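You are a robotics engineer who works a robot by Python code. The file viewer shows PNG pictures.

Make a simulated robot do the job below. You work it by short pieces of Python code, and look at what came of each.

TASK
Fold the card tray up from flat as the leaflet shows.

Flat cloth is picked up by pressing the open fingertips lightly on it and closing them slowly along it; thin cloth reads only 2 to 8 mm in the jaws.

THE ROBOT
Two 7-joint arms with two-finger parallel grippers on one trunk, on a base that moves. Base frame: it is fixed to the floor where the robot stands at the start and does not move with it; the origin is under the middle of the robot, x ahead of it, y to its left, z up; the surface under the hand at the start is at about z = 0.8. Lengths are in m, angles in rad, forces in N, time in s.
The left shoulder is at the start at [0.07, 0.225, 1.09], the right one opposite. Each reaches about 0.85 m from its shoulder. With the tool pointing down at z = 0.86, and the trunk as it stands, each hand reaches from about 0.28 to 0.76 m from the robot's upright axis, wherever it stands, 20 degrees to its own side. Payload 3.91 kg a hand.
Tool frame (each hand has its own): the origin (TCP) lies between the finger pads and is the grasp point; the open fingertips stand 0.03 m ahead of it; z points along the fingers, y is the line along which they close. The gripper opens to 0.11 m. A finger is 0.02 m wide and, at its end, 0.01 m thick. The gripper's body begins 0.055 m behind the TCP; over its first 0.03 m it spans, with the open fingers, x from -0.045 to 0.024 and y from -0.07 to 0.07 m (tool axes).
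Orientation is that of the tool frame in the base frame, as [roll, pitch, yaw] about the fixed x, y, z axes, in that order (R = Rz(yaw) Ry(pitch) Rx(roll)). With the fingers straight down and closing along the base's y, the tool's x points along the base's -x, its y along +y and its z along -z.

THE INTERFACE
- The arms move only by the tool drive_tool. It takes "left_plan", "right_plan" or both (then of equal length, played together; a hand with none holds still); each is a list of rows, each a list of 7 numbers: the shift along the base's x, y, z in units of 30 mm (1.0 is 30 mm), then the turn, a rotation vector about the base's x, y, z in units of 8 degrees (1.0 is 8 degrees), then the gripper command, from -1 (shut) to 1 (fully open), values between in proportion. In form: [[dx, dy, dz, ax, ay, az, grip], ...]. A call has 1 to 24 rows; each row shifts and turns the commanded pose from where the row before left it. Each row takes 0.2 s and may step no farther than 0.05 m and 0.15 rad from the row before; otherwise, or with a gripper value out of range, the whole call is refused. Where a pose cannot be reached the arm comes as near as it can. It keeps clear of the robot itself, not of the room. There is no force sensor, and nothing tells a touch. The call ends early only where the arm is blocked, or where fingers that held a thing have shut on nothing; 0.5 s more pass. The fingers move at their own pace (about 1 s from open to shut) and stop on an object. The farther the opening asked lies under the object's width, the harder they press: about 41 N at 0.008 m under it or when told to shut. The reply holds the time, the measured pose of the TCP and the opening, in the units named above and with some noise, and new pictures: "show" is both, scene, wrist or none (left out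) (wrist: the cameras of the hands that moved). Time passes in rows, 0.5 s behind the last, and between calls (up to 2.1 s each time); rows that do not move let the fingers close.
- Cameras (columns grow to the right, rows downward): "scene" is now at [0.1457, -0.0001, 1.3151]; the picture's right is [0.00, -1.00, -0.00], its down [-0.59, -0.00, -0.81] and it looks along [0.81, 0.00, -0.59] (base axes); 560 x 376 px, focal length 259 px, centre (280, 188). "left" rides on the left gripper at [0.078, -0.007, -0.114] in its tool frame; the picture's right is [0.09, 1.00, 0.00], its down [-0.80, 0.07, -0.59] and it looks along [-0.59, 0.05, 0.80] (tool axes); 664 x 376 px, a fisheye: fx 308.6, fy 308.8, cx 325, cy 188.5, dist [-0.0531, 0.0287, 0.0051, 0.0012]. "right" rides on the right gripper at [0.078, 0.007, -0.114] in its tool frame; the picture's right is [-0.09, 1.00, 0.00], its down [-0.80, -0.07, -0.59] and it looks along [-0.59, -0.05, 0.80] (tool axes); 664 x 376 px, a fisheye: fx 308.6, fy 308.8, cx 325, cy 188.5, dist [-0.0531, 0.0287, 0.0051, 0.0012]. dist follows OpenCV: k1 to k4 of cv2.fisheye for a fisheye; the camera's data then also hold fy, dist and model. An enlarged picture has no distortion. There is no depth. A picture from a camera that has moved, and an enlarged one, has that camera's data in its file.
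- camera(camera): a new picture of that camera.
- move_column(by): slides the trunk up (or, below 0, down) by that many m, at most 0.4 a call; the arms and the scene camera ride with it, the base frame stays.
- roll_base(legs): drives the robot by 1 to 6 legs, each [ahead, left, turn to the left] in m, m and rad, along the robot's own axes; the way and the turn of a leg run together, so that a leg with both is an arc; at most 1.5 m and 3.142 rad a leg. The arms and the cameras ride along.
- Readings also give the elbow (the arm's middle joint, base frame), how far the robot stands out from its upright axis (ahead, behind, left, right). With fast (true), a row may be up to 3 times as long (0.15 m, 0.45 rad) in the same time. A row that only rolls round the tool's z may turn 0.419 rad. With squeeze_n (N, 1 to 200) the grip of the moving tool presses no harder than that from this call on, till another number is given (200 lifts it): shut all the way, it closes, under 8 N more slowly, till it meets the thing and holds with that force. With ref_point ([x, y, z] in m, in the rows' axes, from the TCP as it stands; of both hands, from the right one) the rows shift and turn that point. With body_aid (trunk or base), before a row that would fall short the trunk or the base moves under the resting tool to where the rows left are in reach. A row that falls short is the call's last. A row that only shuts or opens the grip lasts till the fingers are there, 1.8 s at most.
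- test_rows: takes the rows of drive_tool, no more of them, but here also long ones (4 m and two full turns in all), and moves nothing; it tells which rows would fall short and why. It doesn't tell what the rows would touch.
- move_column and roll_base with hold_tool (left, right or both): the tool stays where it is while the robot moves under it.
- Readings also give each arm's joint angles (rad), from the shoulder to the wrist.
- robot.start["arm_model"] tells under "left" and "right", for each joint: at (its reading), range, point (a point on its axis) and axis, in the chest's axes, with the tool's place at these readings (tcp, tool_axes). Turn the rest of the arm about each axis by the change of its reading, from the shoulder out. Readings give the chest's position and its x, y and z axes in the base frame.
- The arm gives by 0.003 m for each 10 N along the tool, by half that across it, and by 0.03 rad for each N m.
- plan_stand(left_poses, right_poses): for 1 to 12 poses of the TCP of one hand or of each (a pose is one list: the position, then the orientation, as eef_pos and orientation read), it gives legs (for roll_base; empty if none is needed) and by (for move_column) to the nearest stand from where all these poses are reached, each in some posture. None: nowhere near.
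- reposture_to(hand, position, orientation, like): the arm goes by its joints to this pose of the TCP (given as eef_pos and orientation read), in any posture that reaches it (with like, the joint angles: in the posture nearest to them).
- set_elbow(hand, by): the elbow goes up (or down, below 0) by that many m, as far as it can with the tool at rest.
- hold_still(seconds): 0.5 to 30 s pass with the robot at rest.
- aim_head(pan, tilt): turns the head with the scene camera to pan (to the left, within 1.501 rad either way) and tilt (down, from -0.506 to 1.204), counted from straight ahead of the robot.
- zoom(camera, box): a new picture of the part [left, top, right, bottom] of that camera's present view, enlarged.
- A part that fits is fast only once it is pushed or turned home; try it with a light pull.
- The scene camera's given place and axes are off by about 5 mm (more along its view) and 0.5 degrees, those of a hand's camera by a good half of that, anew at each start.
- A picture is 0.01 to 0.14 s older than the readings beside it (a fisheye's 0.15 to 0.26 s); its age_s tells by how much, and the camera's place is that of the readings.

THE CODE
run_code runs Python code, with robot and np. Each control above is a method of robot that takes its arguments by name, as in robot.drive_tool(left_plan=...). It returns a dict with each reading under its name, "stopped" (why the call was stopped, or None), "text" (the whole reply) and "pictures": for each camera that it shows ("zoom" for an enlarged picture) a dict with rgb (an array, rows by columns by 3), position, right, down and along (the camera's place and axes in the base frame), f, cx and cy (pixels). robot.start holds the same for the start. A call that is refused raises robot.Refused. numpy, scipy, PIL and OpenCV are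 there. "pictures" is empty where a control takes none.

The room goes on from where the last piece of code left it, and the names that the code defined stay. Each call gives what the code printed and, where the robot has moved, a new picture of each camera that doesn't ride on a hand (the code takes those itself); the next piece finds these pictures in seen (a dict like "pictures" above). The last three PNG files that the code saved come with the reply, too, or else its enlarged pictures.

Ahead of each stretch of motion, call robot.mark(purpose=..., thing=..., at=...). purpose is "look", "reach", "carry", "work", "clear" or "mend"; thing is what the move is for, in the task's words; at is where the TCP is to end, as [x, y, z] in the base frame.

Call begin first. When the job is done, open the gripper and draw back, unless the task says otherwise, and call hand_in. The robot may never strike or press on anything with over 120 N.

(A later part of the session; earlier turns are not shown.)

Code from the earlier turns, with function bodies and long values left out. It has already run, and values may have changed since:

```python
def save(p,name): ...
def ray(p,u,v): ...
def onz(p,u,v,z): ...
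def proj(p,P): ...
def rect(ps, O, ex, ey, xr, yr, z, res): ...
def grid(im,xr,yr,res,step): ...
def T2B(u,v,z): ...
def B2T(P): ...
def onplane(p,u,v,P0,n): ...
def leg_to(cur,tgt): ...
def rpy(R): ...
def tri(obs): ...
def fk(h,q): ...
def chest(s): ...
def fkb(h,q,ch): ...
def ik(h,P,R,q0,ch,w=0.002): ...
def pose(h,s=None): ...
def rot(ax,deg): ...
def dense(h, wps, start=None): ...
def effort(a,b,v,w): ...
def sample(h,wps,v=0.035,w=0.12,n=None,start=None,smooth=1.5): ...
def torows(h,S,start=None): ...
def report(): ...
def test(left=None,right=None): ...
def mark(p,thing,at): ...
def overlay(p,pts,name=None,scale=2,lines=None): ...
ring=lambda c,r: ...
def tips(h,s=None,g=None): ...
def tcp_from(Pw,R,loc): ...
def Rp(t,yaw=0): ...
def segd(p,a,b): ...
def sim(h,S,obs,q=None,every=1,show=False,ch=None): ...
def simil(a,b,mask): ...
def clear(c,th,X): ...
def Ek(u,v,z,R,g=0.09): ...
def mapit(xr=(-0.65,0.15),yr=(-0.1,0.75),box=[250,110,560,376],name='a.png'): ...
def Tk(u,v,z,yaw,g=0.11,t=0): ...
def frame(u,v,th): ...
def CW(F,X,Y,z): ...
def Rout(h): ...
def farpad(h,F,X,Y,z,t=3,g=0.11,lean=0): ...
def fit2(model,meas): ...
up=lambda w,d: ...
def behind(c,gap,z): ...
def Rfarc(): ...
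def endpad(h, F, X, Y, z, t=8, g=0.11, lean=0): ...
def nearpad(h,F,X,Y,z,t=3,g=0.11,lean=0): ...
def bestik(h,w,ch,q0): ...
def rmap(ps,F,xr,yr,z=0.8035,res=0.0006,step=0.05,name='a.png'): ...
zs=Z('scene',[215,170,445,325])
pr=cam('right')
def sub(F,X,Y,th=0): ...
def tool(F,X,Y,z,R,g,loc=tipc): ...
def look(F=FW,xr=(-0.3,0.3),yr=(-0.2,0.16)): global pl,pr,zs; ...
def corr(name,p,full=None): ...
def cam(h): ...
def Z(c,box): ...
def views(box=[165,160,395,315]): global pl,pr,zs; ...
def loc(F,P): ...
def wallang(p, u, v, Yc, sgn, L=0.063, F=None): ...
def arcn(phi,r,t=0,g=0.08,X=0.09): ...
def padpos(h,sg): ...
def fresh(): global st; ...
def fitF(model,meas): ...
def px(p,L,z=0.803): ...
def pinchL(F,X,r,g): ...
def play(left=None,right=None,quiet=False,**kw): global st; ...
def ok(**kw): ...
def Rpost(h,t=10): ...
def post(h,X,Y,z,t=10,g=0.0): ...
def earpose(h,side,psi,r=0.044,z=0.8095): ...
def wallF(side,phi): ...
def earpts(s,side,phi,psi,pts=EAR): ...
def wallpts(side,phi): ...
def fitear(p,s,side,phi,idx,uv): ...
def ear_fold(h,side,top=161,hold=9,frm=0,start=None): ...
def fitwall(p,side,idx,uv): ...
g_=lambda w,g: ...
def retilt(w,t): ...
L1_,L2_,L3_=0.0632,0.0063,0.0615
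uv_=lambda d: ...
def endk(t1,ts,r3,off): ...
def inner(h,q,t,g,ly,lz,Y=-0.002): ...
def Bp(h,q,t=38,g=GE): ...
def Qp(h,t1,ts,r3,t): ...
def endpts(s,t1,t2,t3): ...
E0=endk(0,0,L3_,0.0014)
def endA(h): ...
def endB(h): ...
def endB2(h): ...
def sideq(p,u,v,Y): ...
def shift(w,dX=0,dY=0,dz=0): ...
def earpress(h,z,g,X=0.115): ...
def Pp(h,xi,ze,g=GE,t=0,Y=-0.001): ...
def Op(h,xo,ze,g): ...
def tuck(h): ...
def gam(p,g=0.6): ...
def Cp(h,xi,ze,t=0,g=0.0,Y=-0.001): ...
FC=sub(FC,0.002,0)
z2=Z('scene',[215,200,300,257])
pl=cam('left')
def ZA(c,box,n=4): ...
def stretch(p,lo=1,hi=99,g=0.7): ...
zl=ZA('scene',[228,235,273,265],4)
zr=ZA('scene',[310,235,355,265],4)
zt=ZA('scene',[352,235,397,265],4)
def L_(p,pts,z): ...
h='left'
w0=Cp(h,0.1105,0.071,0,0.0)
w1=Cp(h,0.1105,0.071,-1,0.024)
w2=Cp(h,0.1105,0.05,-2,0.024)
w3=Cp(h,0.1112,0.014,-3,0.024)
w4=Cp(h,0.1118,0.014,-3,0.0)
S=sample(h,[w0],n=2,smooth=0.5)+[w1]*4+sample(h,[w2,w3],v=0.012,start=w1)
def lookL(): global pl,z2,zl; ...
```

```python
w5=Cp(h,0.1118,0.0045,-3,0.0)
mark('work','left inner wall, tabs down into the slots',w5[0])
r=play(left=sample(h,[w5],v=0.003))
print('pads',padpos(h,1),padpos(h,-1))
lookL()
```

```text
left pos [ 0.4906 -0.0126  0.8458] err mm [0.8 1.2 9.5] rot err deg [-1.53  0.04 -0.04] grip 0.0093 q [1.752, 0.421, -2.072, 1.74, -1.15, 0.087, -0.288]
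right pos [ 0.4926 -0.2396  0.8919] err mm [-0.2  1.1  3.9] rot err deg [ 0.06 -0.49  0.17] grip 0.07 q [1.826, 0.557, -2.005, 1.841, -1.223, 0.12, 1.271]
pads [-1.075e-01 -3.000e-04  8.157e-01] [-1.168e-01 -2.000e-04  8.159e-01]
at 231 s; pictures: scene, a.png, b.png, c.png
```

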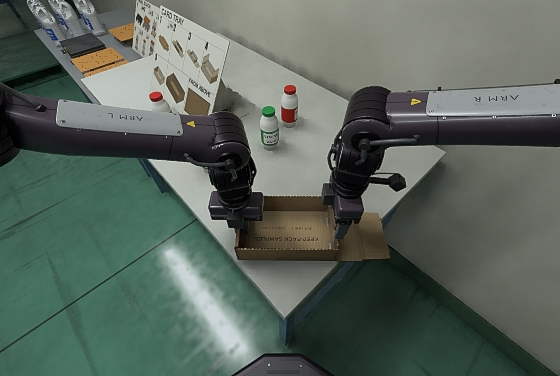

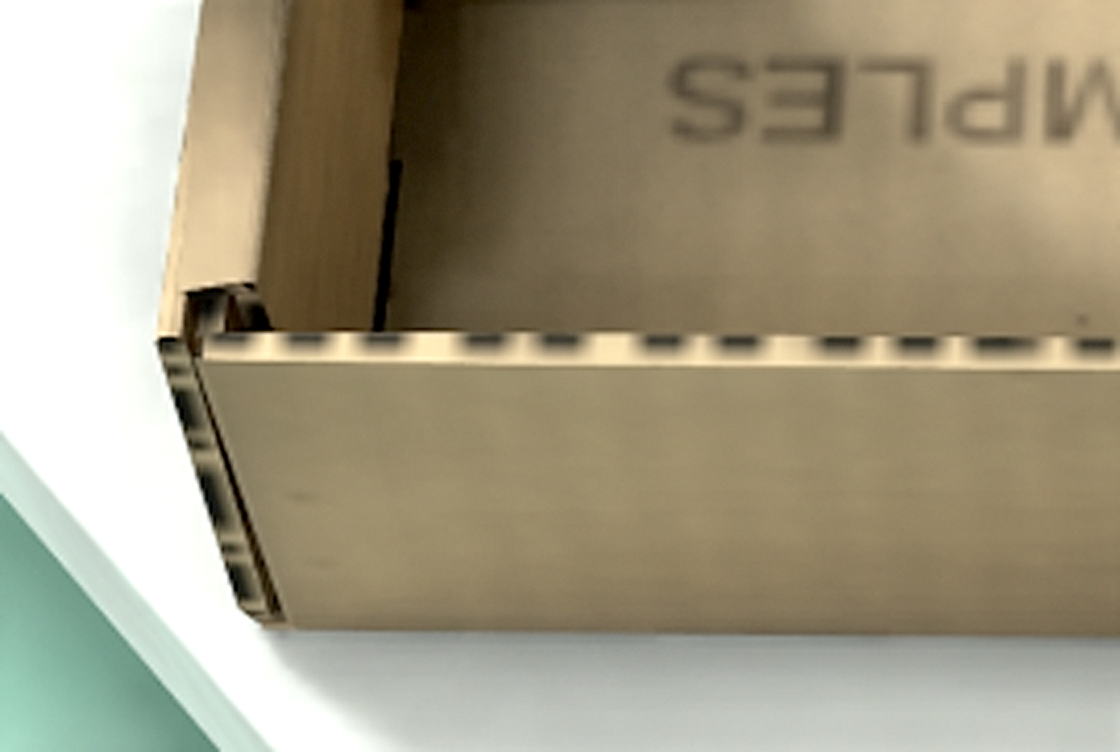

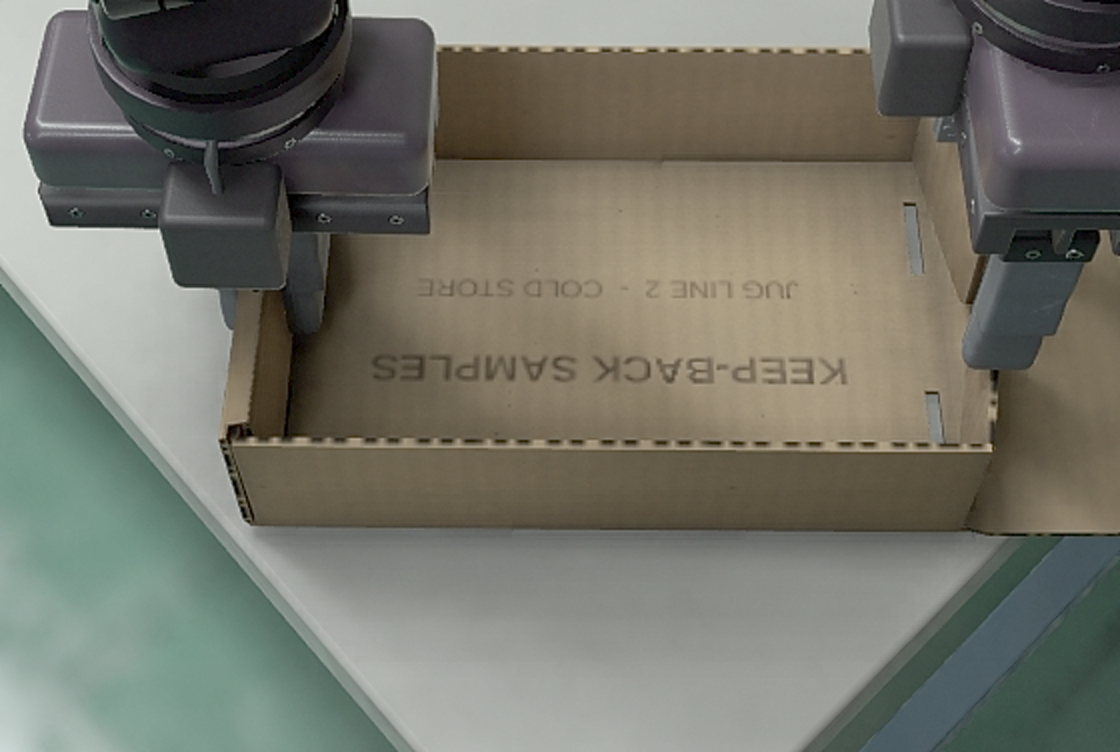

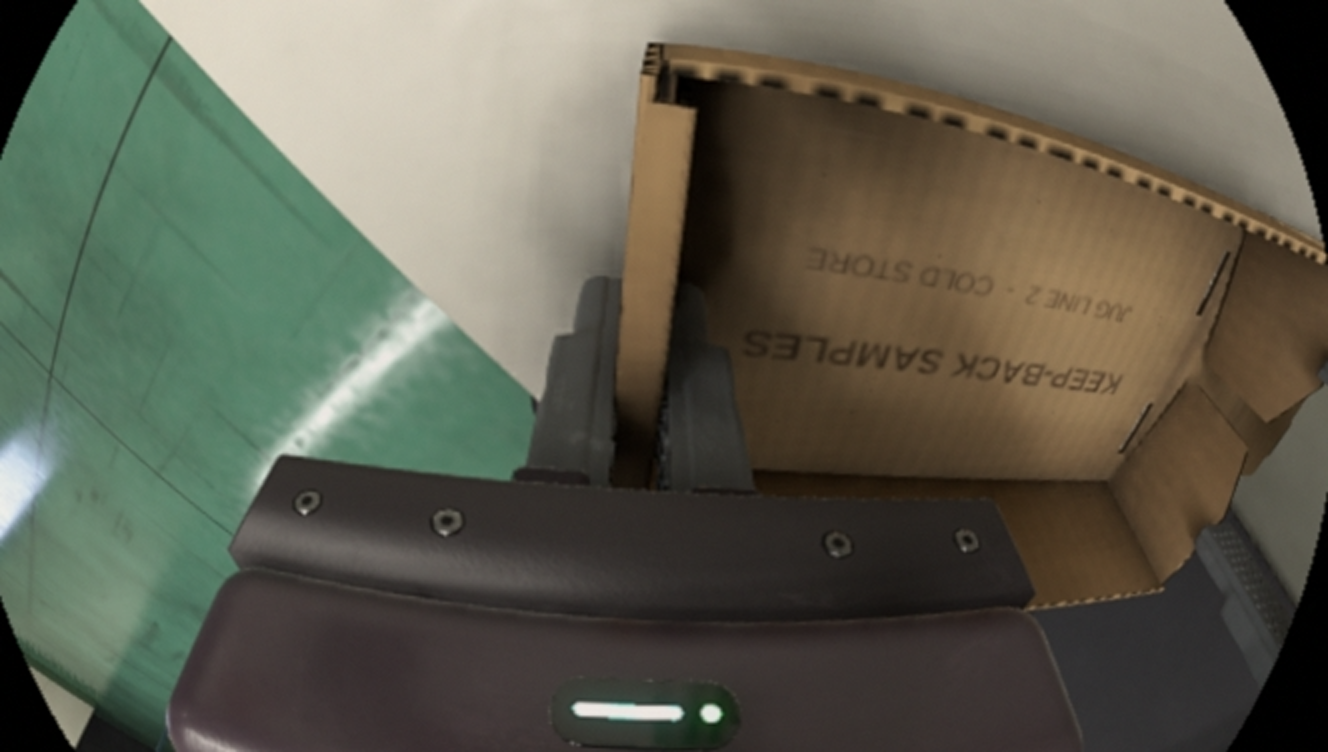

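```python
w6=Cp(h,0.1118,0.001,-3,0.0)
mark('work','left inner wall, tabs down into the slots',w6[0])
r=play(left=sample(h,[w6],v=0.002)+[w6]*2,squeeze_n=15)
print('pads',padpos(h,1),padpos(h,-1))
lookL()
```

```text
left pos [ 0.49   -0.0128  0.8452] err mm [ 0.2  1.  12.4] rot err deg [-1.53  0.05 -0.16] grip 0.0094 q [1.751, 0.419, -2.073, 1.733, -1.148, 0.089, -0.291]
right pos [ 0.4926 -0.2396  0.8919] err mm [-0.2  1.1  3.9] rot err deg [ 0.06 -0.49  0.17] grip 0.07 q [1.824, 0.555, -2.005, 1.838, -1.222, 0.122, 1.267]
pads [-0.1073 -0.0009  0.8151] [-1.166e-01 -8.000e-04  8.153e-01]
at 232 s; pictures: scene, a.png, b.png, c.png
```

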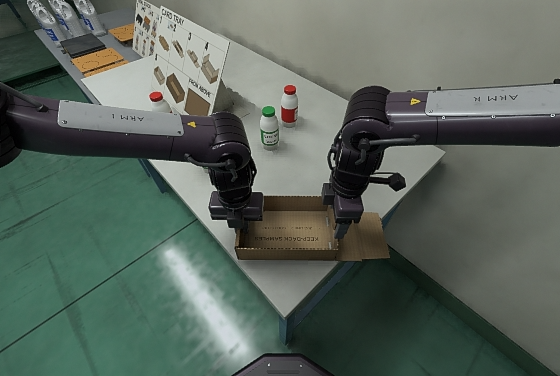

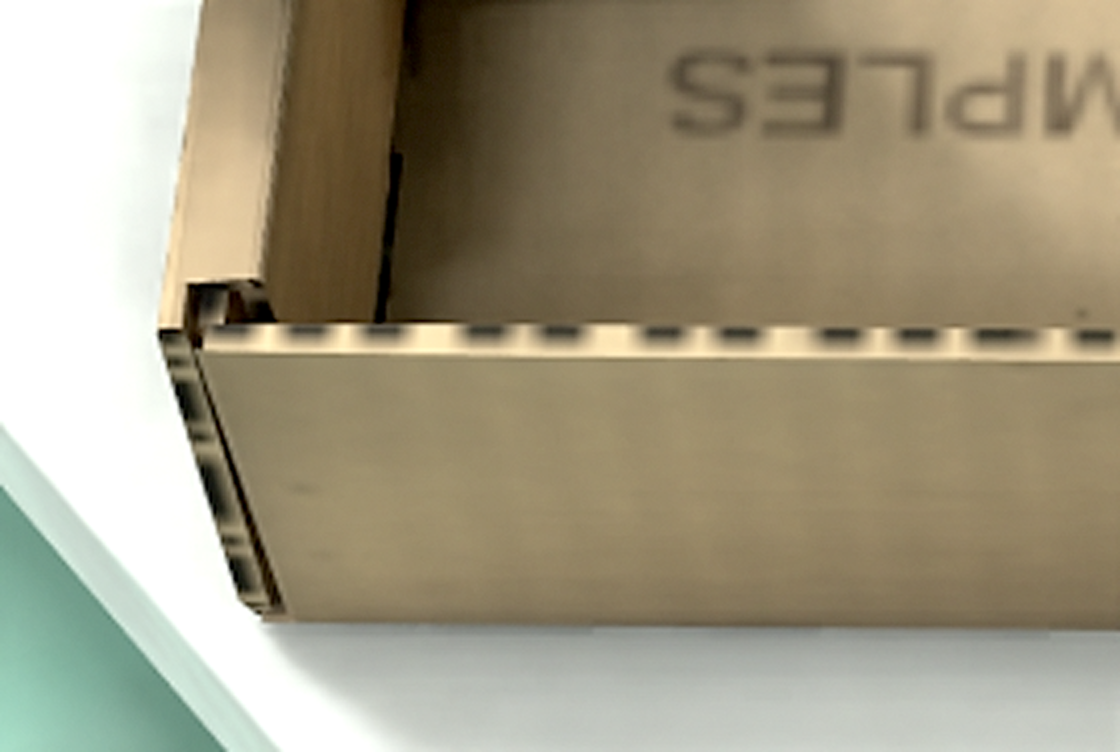

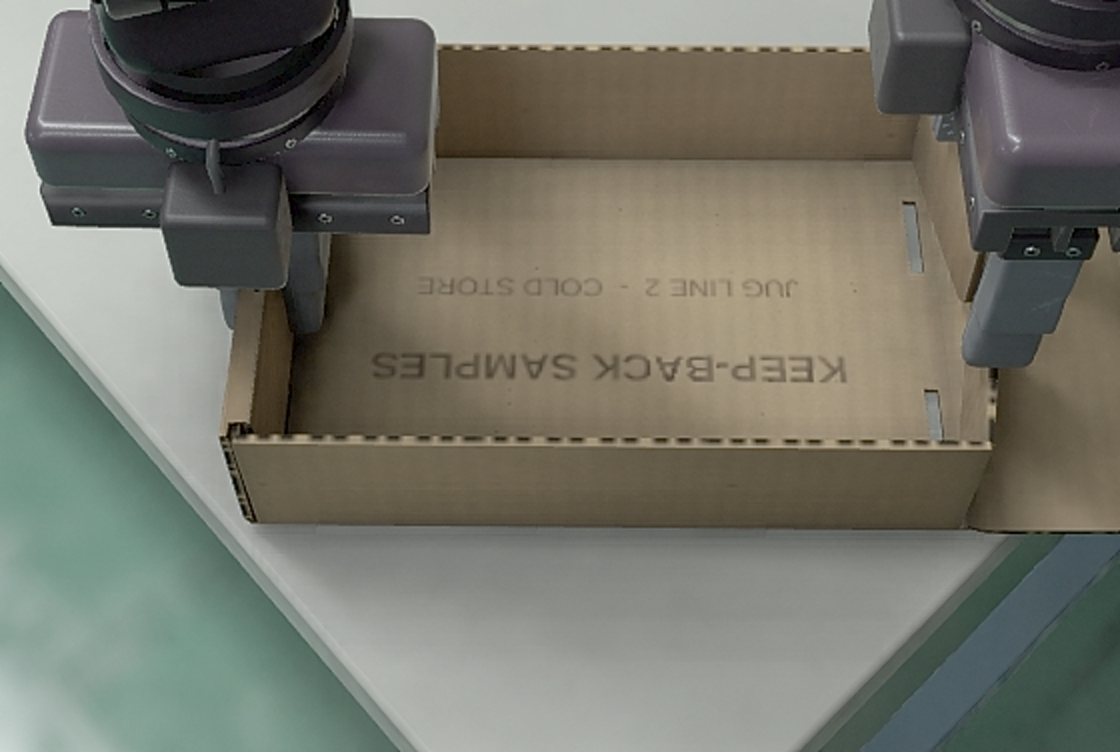

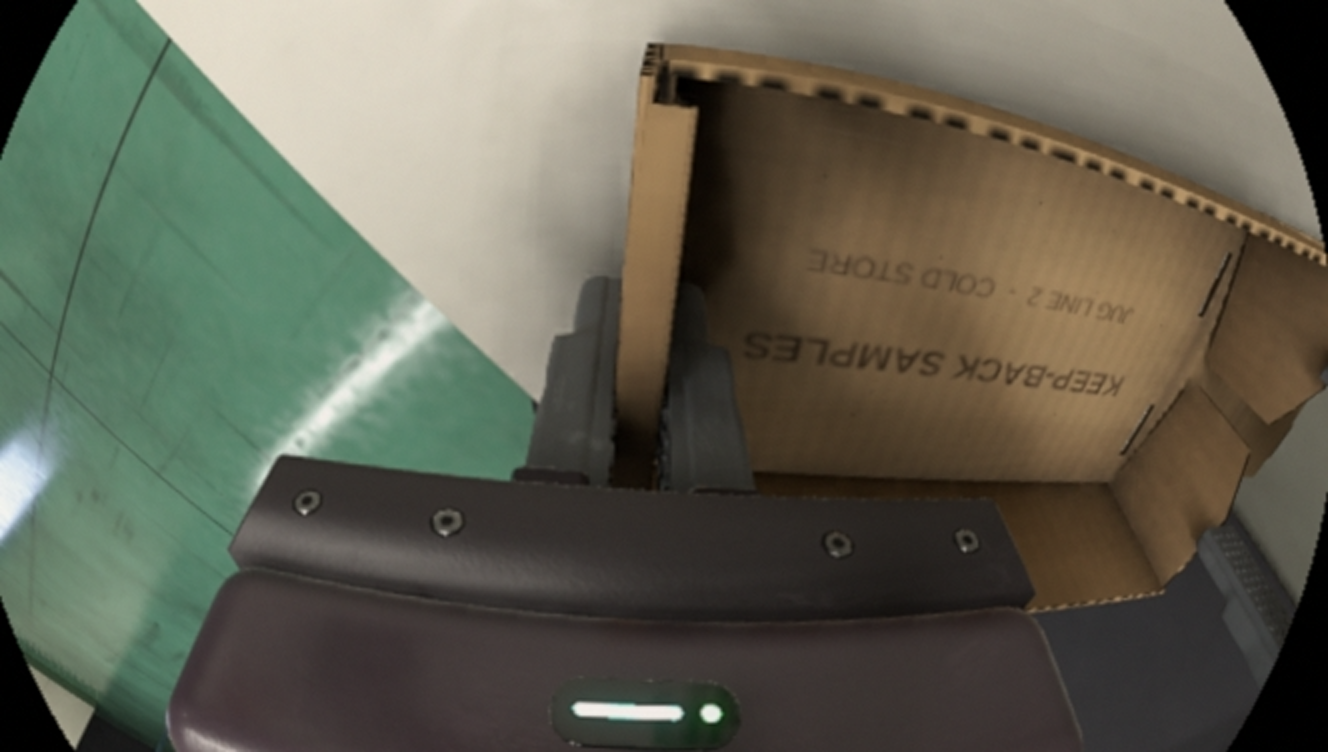

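```python
w7=Cp(h,0.1118,-0.0005,-3,0.0)
mark('work','left inner wall, tabs down into the slots',w7[0])
r=play(left=sample(h,[w7],n=2,smooth=0.5)+[w7]*2,squeeze_n=12)
print('pads',padpos(h,1),padpos(h,-1)); print([l for l in r['text'].split('\n') if l.split(':')[0] not in robot.start])
lookL()
```

```text
left pos [ 0.4901 -0.0128  0.8451] err mm [ 0.3  1.  13.8] rot err deg [-1.53  0.05 -0.16] grip 0.0093 q [1.749, 0.419, -2.073, 1.735, -1.148, 0.087, -0.291]
right pos [ 0.4926 -0.2396  0.8919] err mm [-0.2  1.1  3.9] rot err deg [ 0.   -0.44  0.06] grip 0.07 q [1.824, 0.555, -2.005, 1.838, -1.223, 0.122, 1.269]
pads [-1.073e-01 -8.000e-04  8.150e-01] [-1.166e-01 -7.000e-04  8.152e-01]
["left joints allow a turn about the tool's z of: [2.967, -3.316]"]
at 233 s; pictures: scene, a.png, b.png, c.png
```

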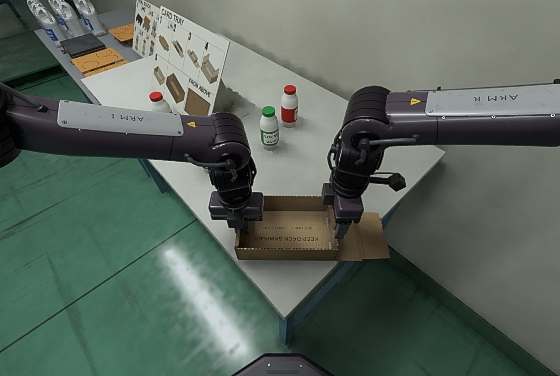

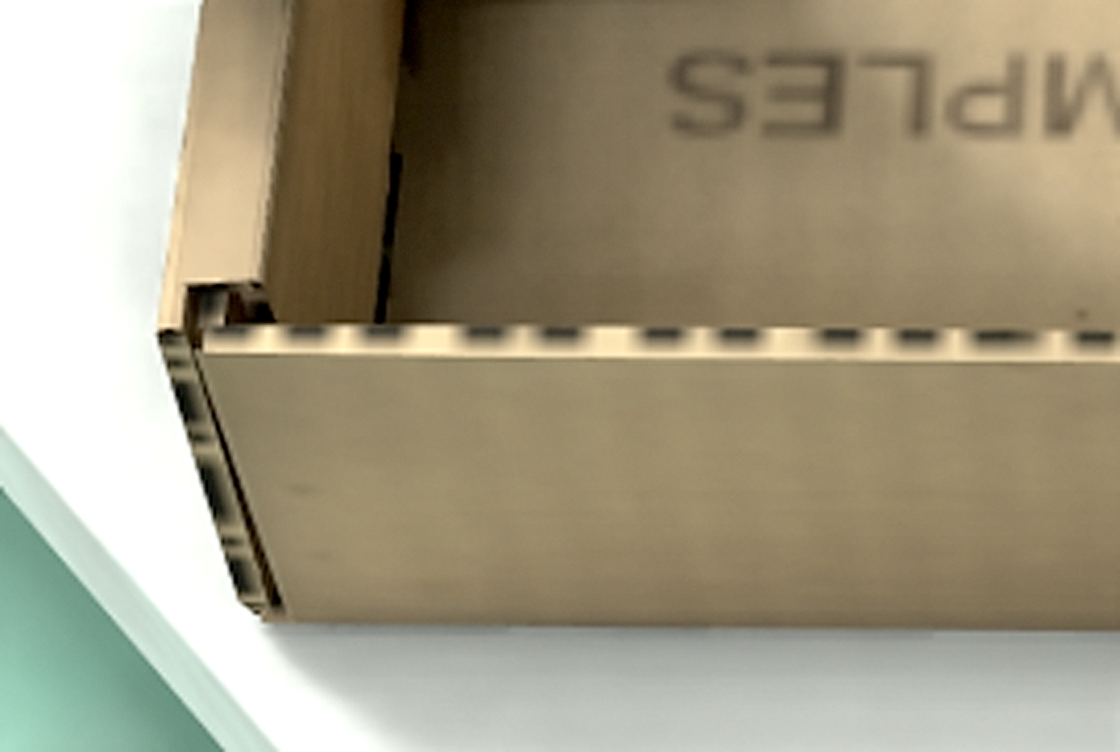

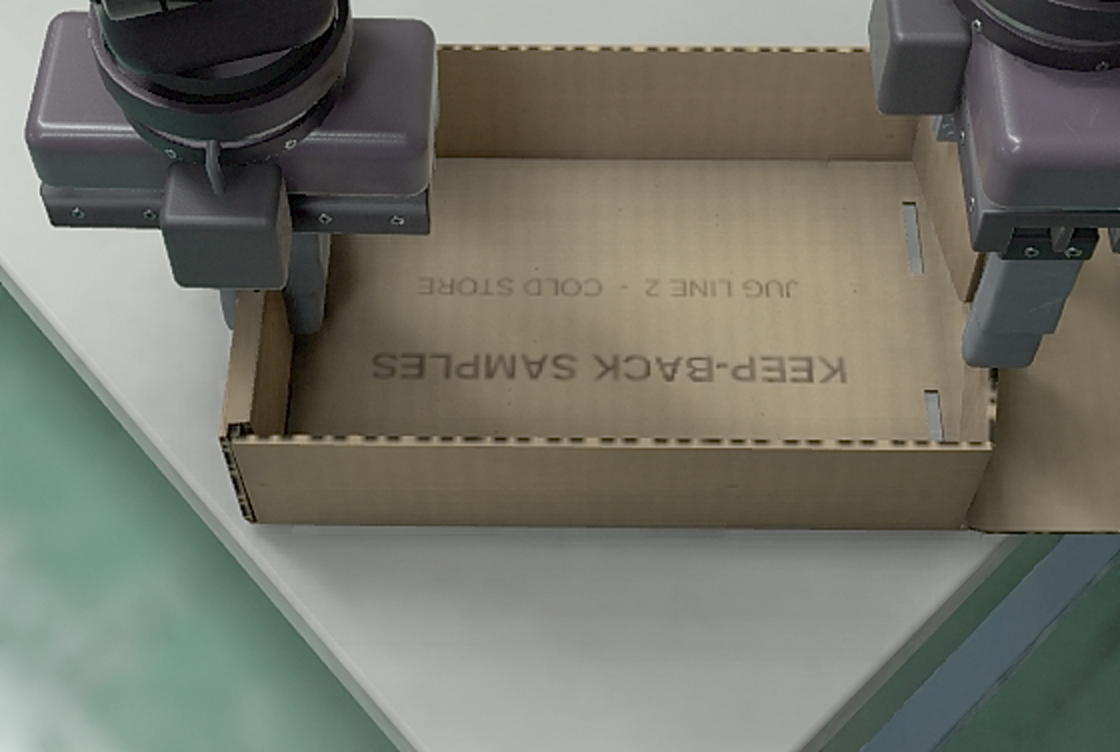

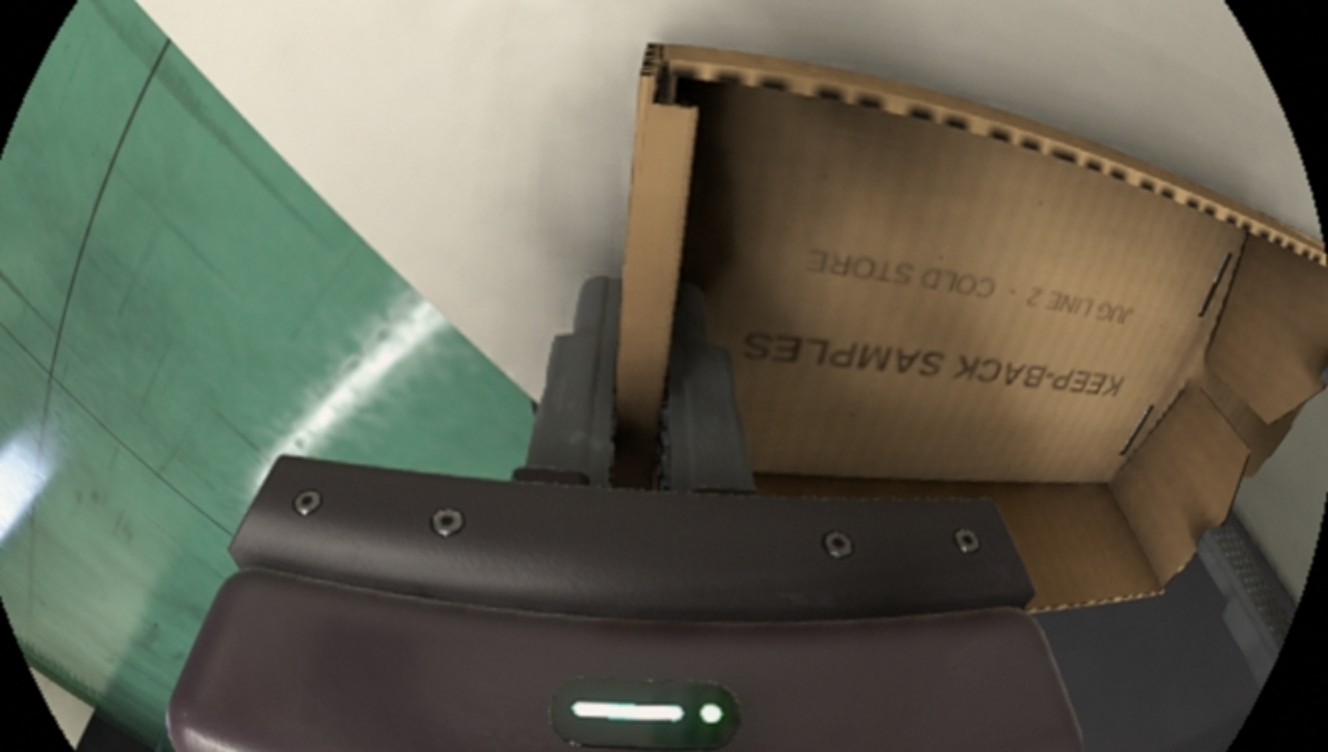

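```python
wl=Cp('left',0.1118,0.0085,-3,0.0)
h='right'
a0=Bp(h,E0+[0.026,0.05],34)
mark('reach','right end flap',Bp(h,E0+[0,-0.010])[0])
play(left=sample('left',[wl],n=3,smooth=0.5),squeeze_n=20,quiet=True)
S=sample(h,[earpress(h,0.885,0.069),a0],v=0.03,w=0.13)
print(len(S),ok(right=S), ok(right=S+sample(h,[Bp(h,E0+[0.026,-0.002]),Bp(h,E0+[0,-0.010])],start=a0)))
play(right=S)
views()
```

```text
every row is in reach
every row is in reach
16 True True
left pos [ 0.4914 -0.0149  0.8442] err mm [ 1.6 -1.1  3.9] rot err deg [-1.53 -0.01 -0.05] grip 0.0093 q [1.752, 0.422, -2.068, 1.745, -1.15, 0.084, -0.286]
right pos [ 0.4926 -0.4228  0.8281] err mm [ 0.2  0.3 -0.8] rot err deg [ 0.36 -0.11  0.07] grip 0.0428 q [1.698, 1.229, -2.18, 1.649, -0.803, 0.545, -1.075]
at 238 s; pictures: scene, a.png, b.png, c.png
```

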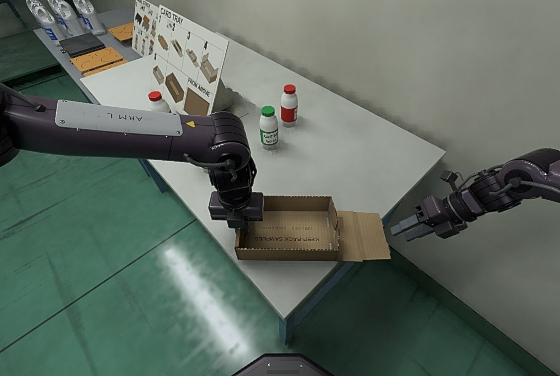

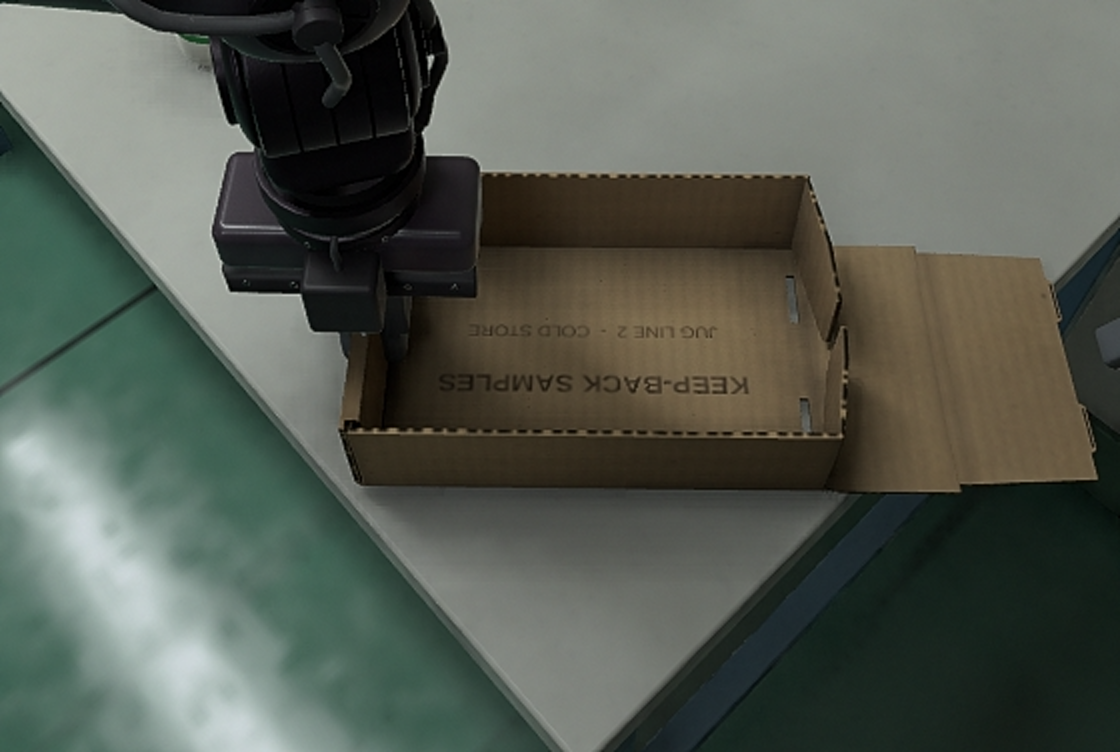

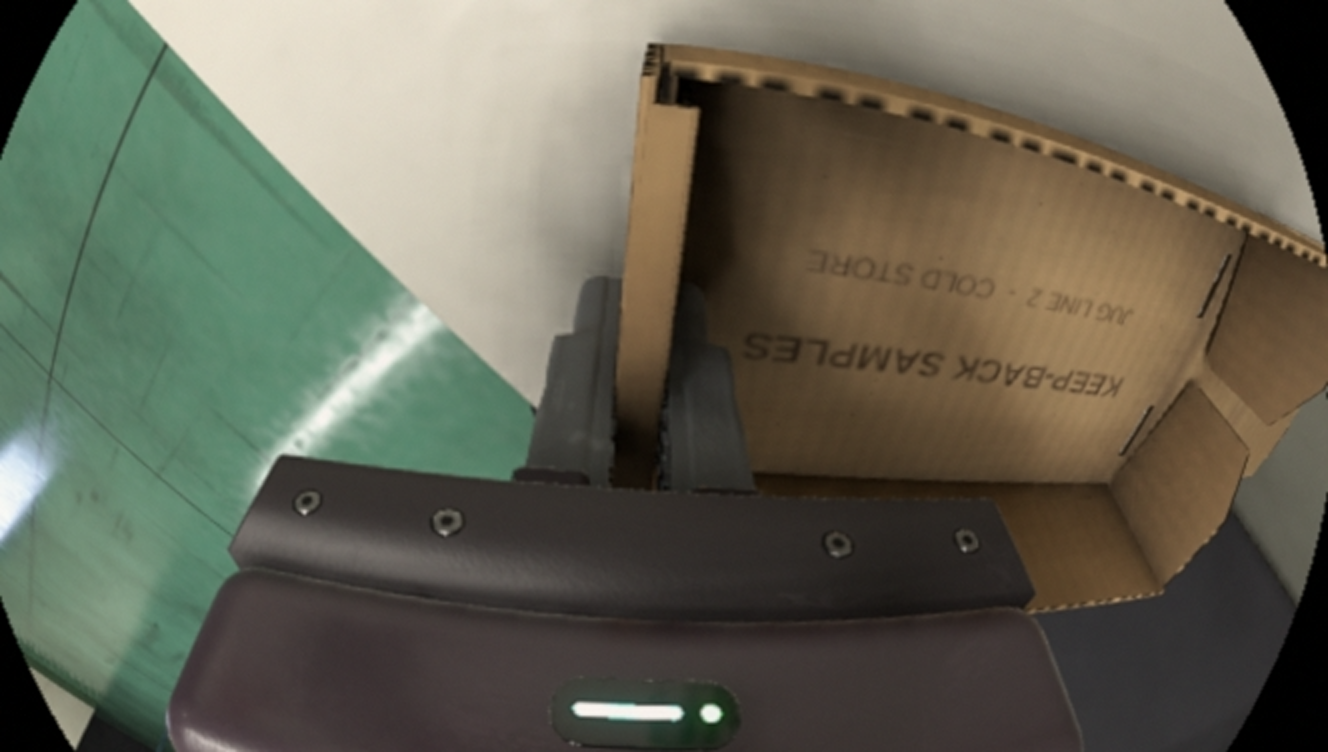

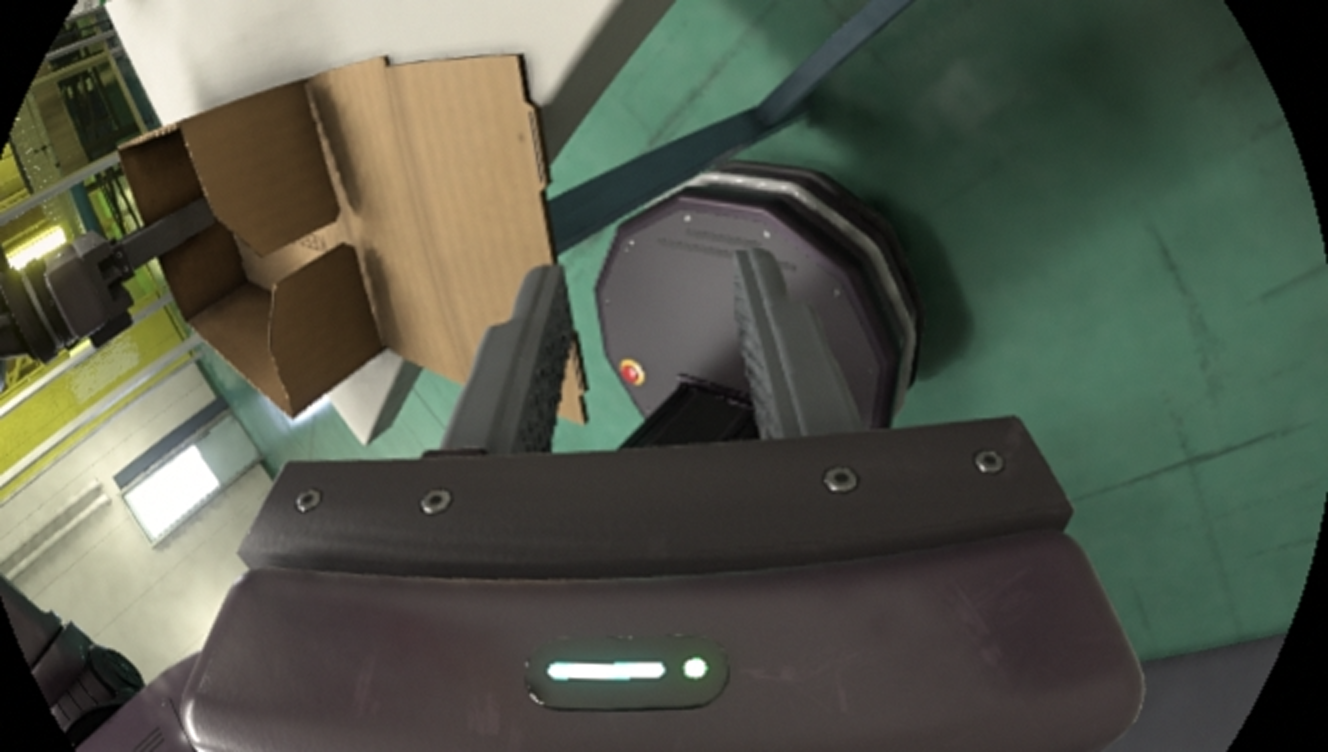

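```python
za=ZA('right',[75,105,145,170],4); overlay(stretch(za,1,80),[],'a.png')
print(E0,L3_)
print(L_(zs,[(1039,258),(1097,479),(915,247),(961,490),(787,276),(801,398)],0.8032).round(1))
print(L_(pr,[(519,55),(381,57),(582,424)],0.8032).round(1))
print(padpos('right',1),padpos('right',-1))
```

```text
[ 0.2448 -0.0014] 0.0615
[[249.   64.3 803.2]
 [248.6 -63.3 803.2]
 [181.8  70.9 803.2]
 [181.1 -69.6 803.2]
 [108.9  51.4 803.2]
 [108.7 -21.4 803.2]]
[[247.   64.5 803.2]
 [179.   70.8 803.2]
 [246.1 -60.7 803.2]]
[ 0.2996 -0.0017  0.7913] [ 0.2642 -0.0018  0.8154]
at 238 s; pictures: a.png
```

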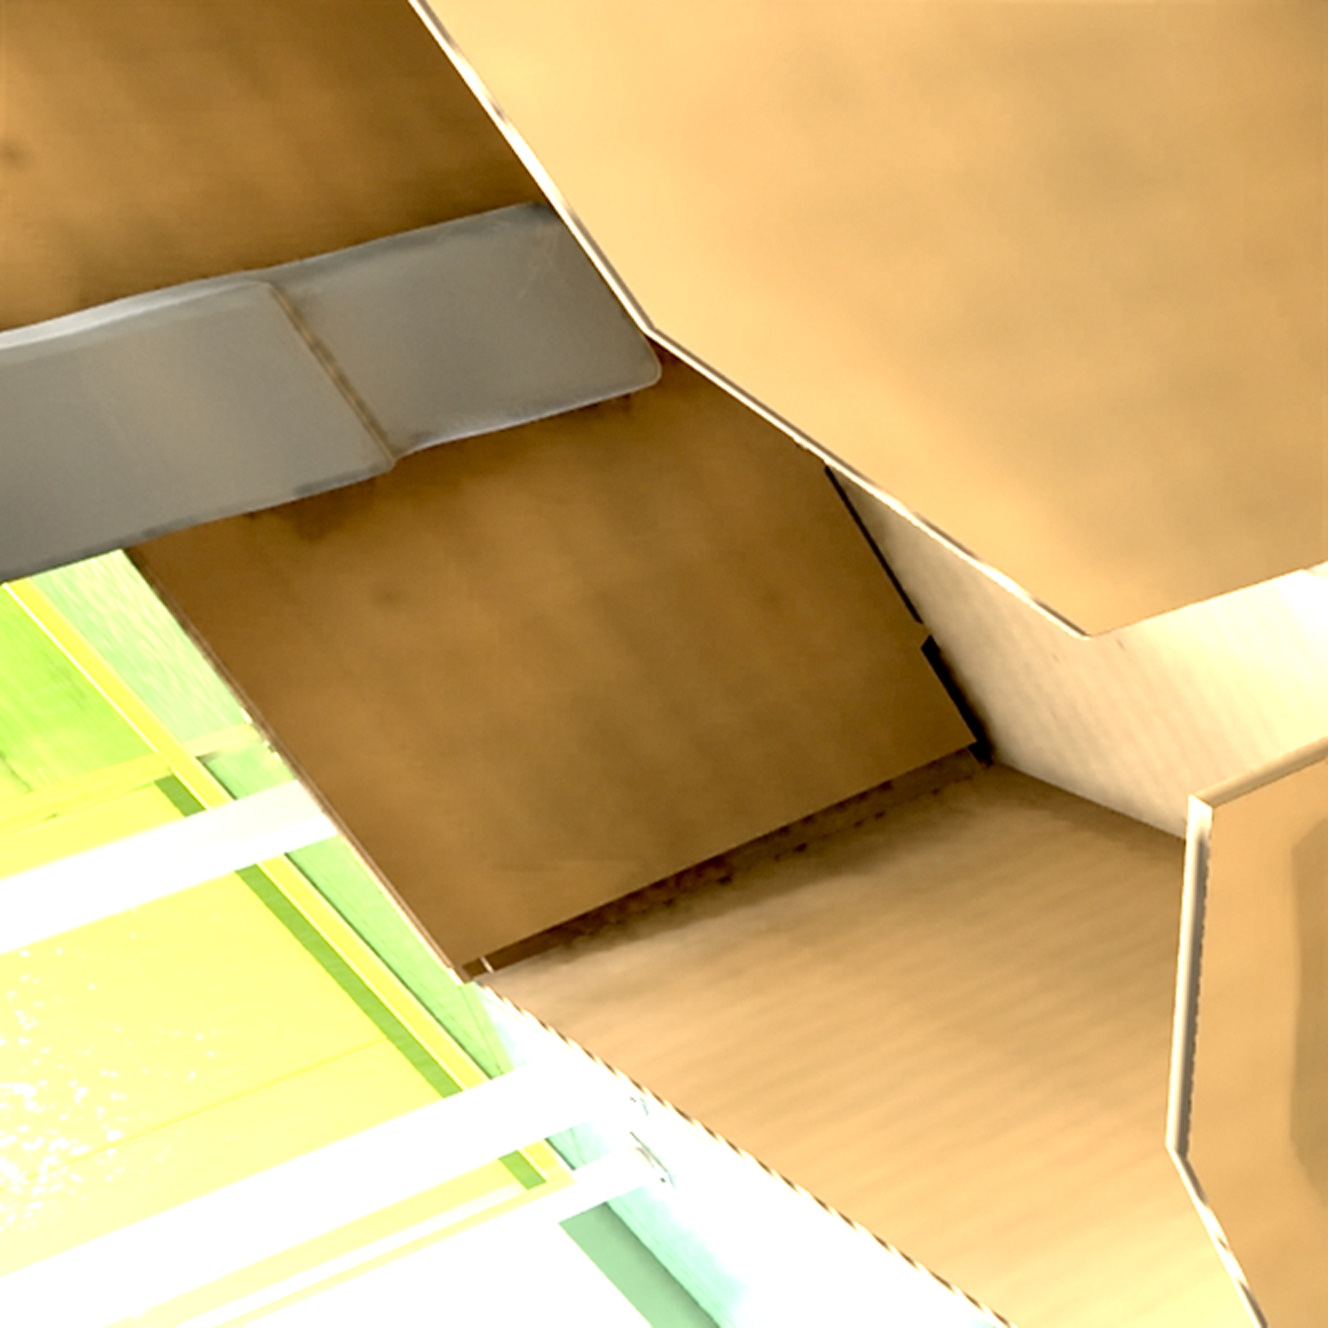

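```python
h='right'
a1=Bp(h,E0+[0.028,-0.002]); a2=Bp(h,E0+[0.002,-0.010])
S=sample(h,[a1,a2],v=0.018)
A=endA(h); S2=sample(h,A,v=0.013,start=a2)
print(ok(right=S+S2))
play(right=S,quiet=True)
mark('work','right end wall',A[-1][0])
play(right=S2)
views()
```

```text
every row is in reach
True
left pos [ 0.4914 -0.015   0.8442] err mm [ 1.6 -1.2  3.9] rot err deg [-1.48  0.05 -0.1 ] grip 0.0093 q [1.752, 0.422, -2.068, 1.745, -1.152, 0.084, -0.284]
right pos [ 0.491  -0.356   0.8689] err mm [-0.8  0.5 -2.5] rot err deg [ 0.02 -0.11 -0.39] grip 0.0427 q [1.676, 1.232, -2.037, 1.801, -0.815, 0.499, -0.913]
at 242 s; pictures: scene, a.png, b.png, c.png
```

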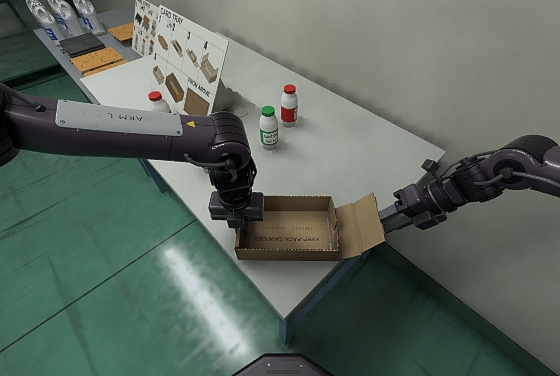

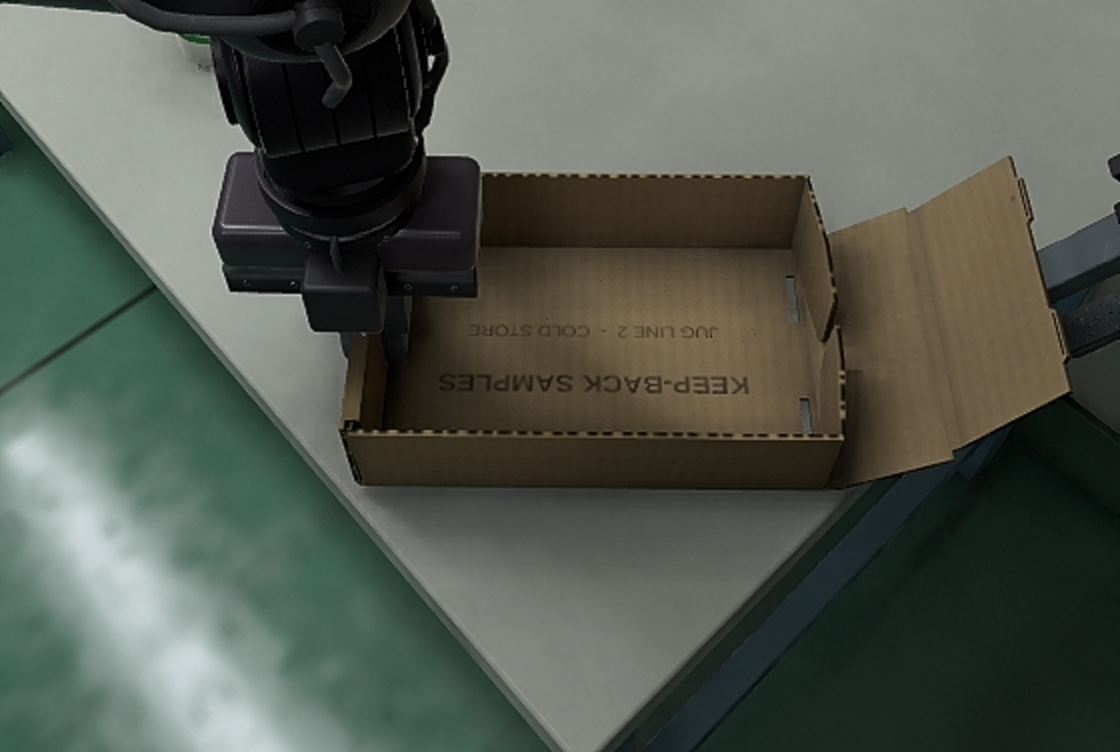

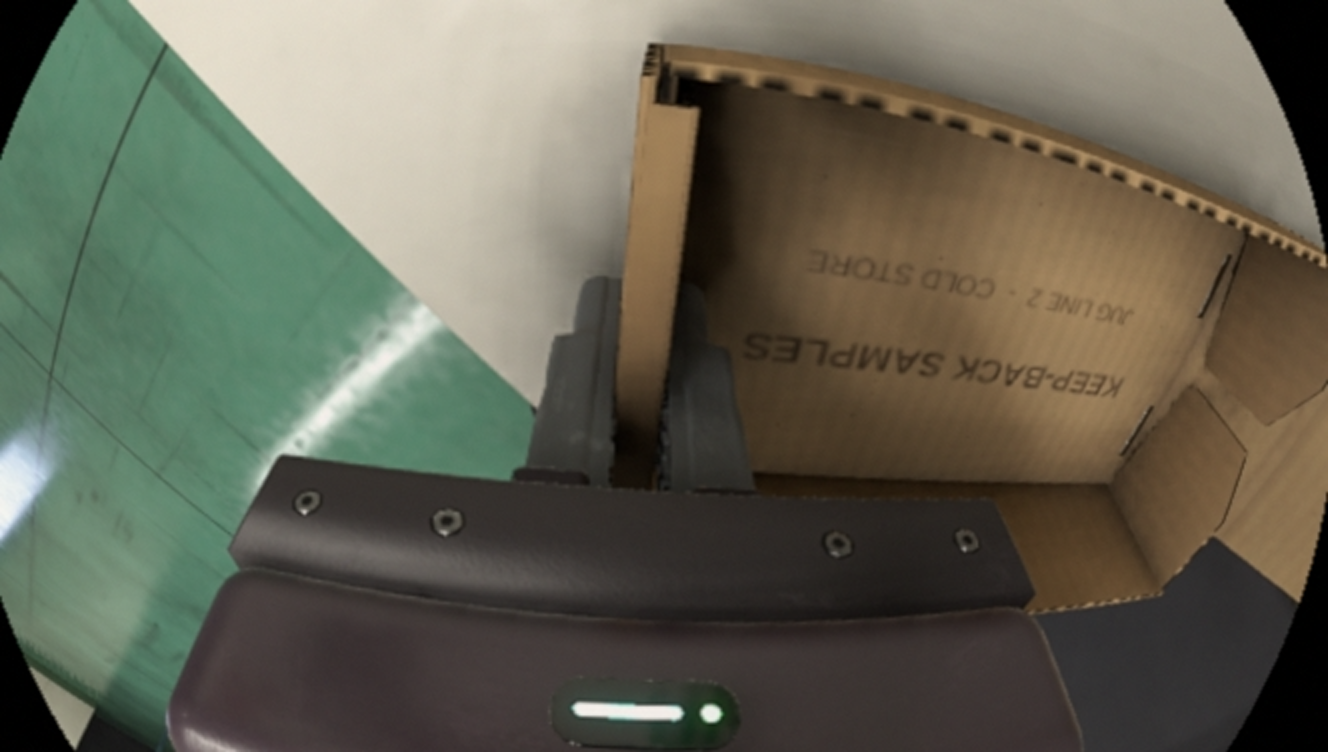

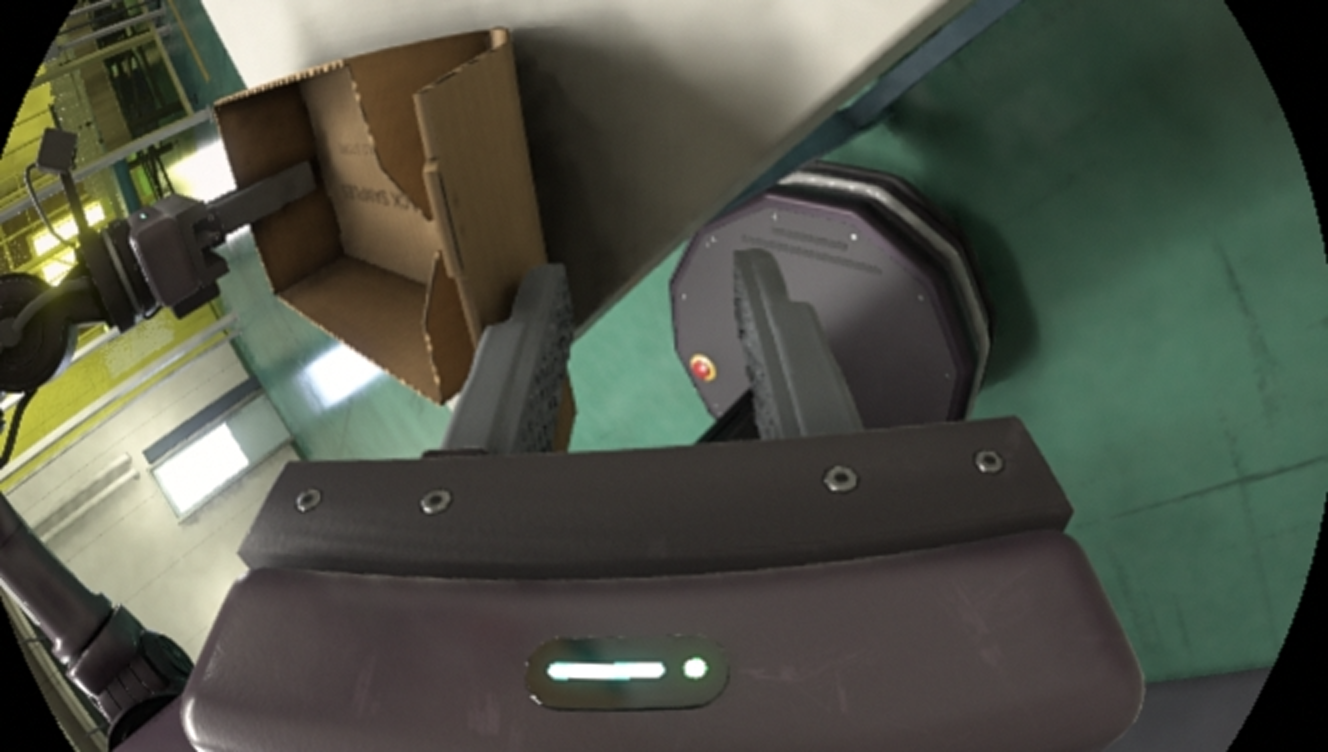

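```python
B=endB(h); S=sample(h,B,v=0.011)
print(ok(right=S))
mark('work','right end wall',B[-1][0])
play(right=S)
views()
```

```text
every row is in reach
True
left pos [ 0.4914 -0.0149  0.8442] err mm [ 1.6 -1.1  3.9] rot err deg [-1.48  0.05 -0.1 ] grip 0.0093 q [1.751, 0.422, -2.07, 1.745, -1.148, 0.082, -0.284]
right pos [ 0.491 -0.261  0.915] err mm [ 0.  -1.2 -2.6] rot err deg [-0.53 -0.18 -0.1 ] grip 0.0424 q [1.833, 0.845, -1.955, 1.95, -1.103, 0.199, -0.44]
at 245 s; pictures: scene, a.png, b.png, c.png
```

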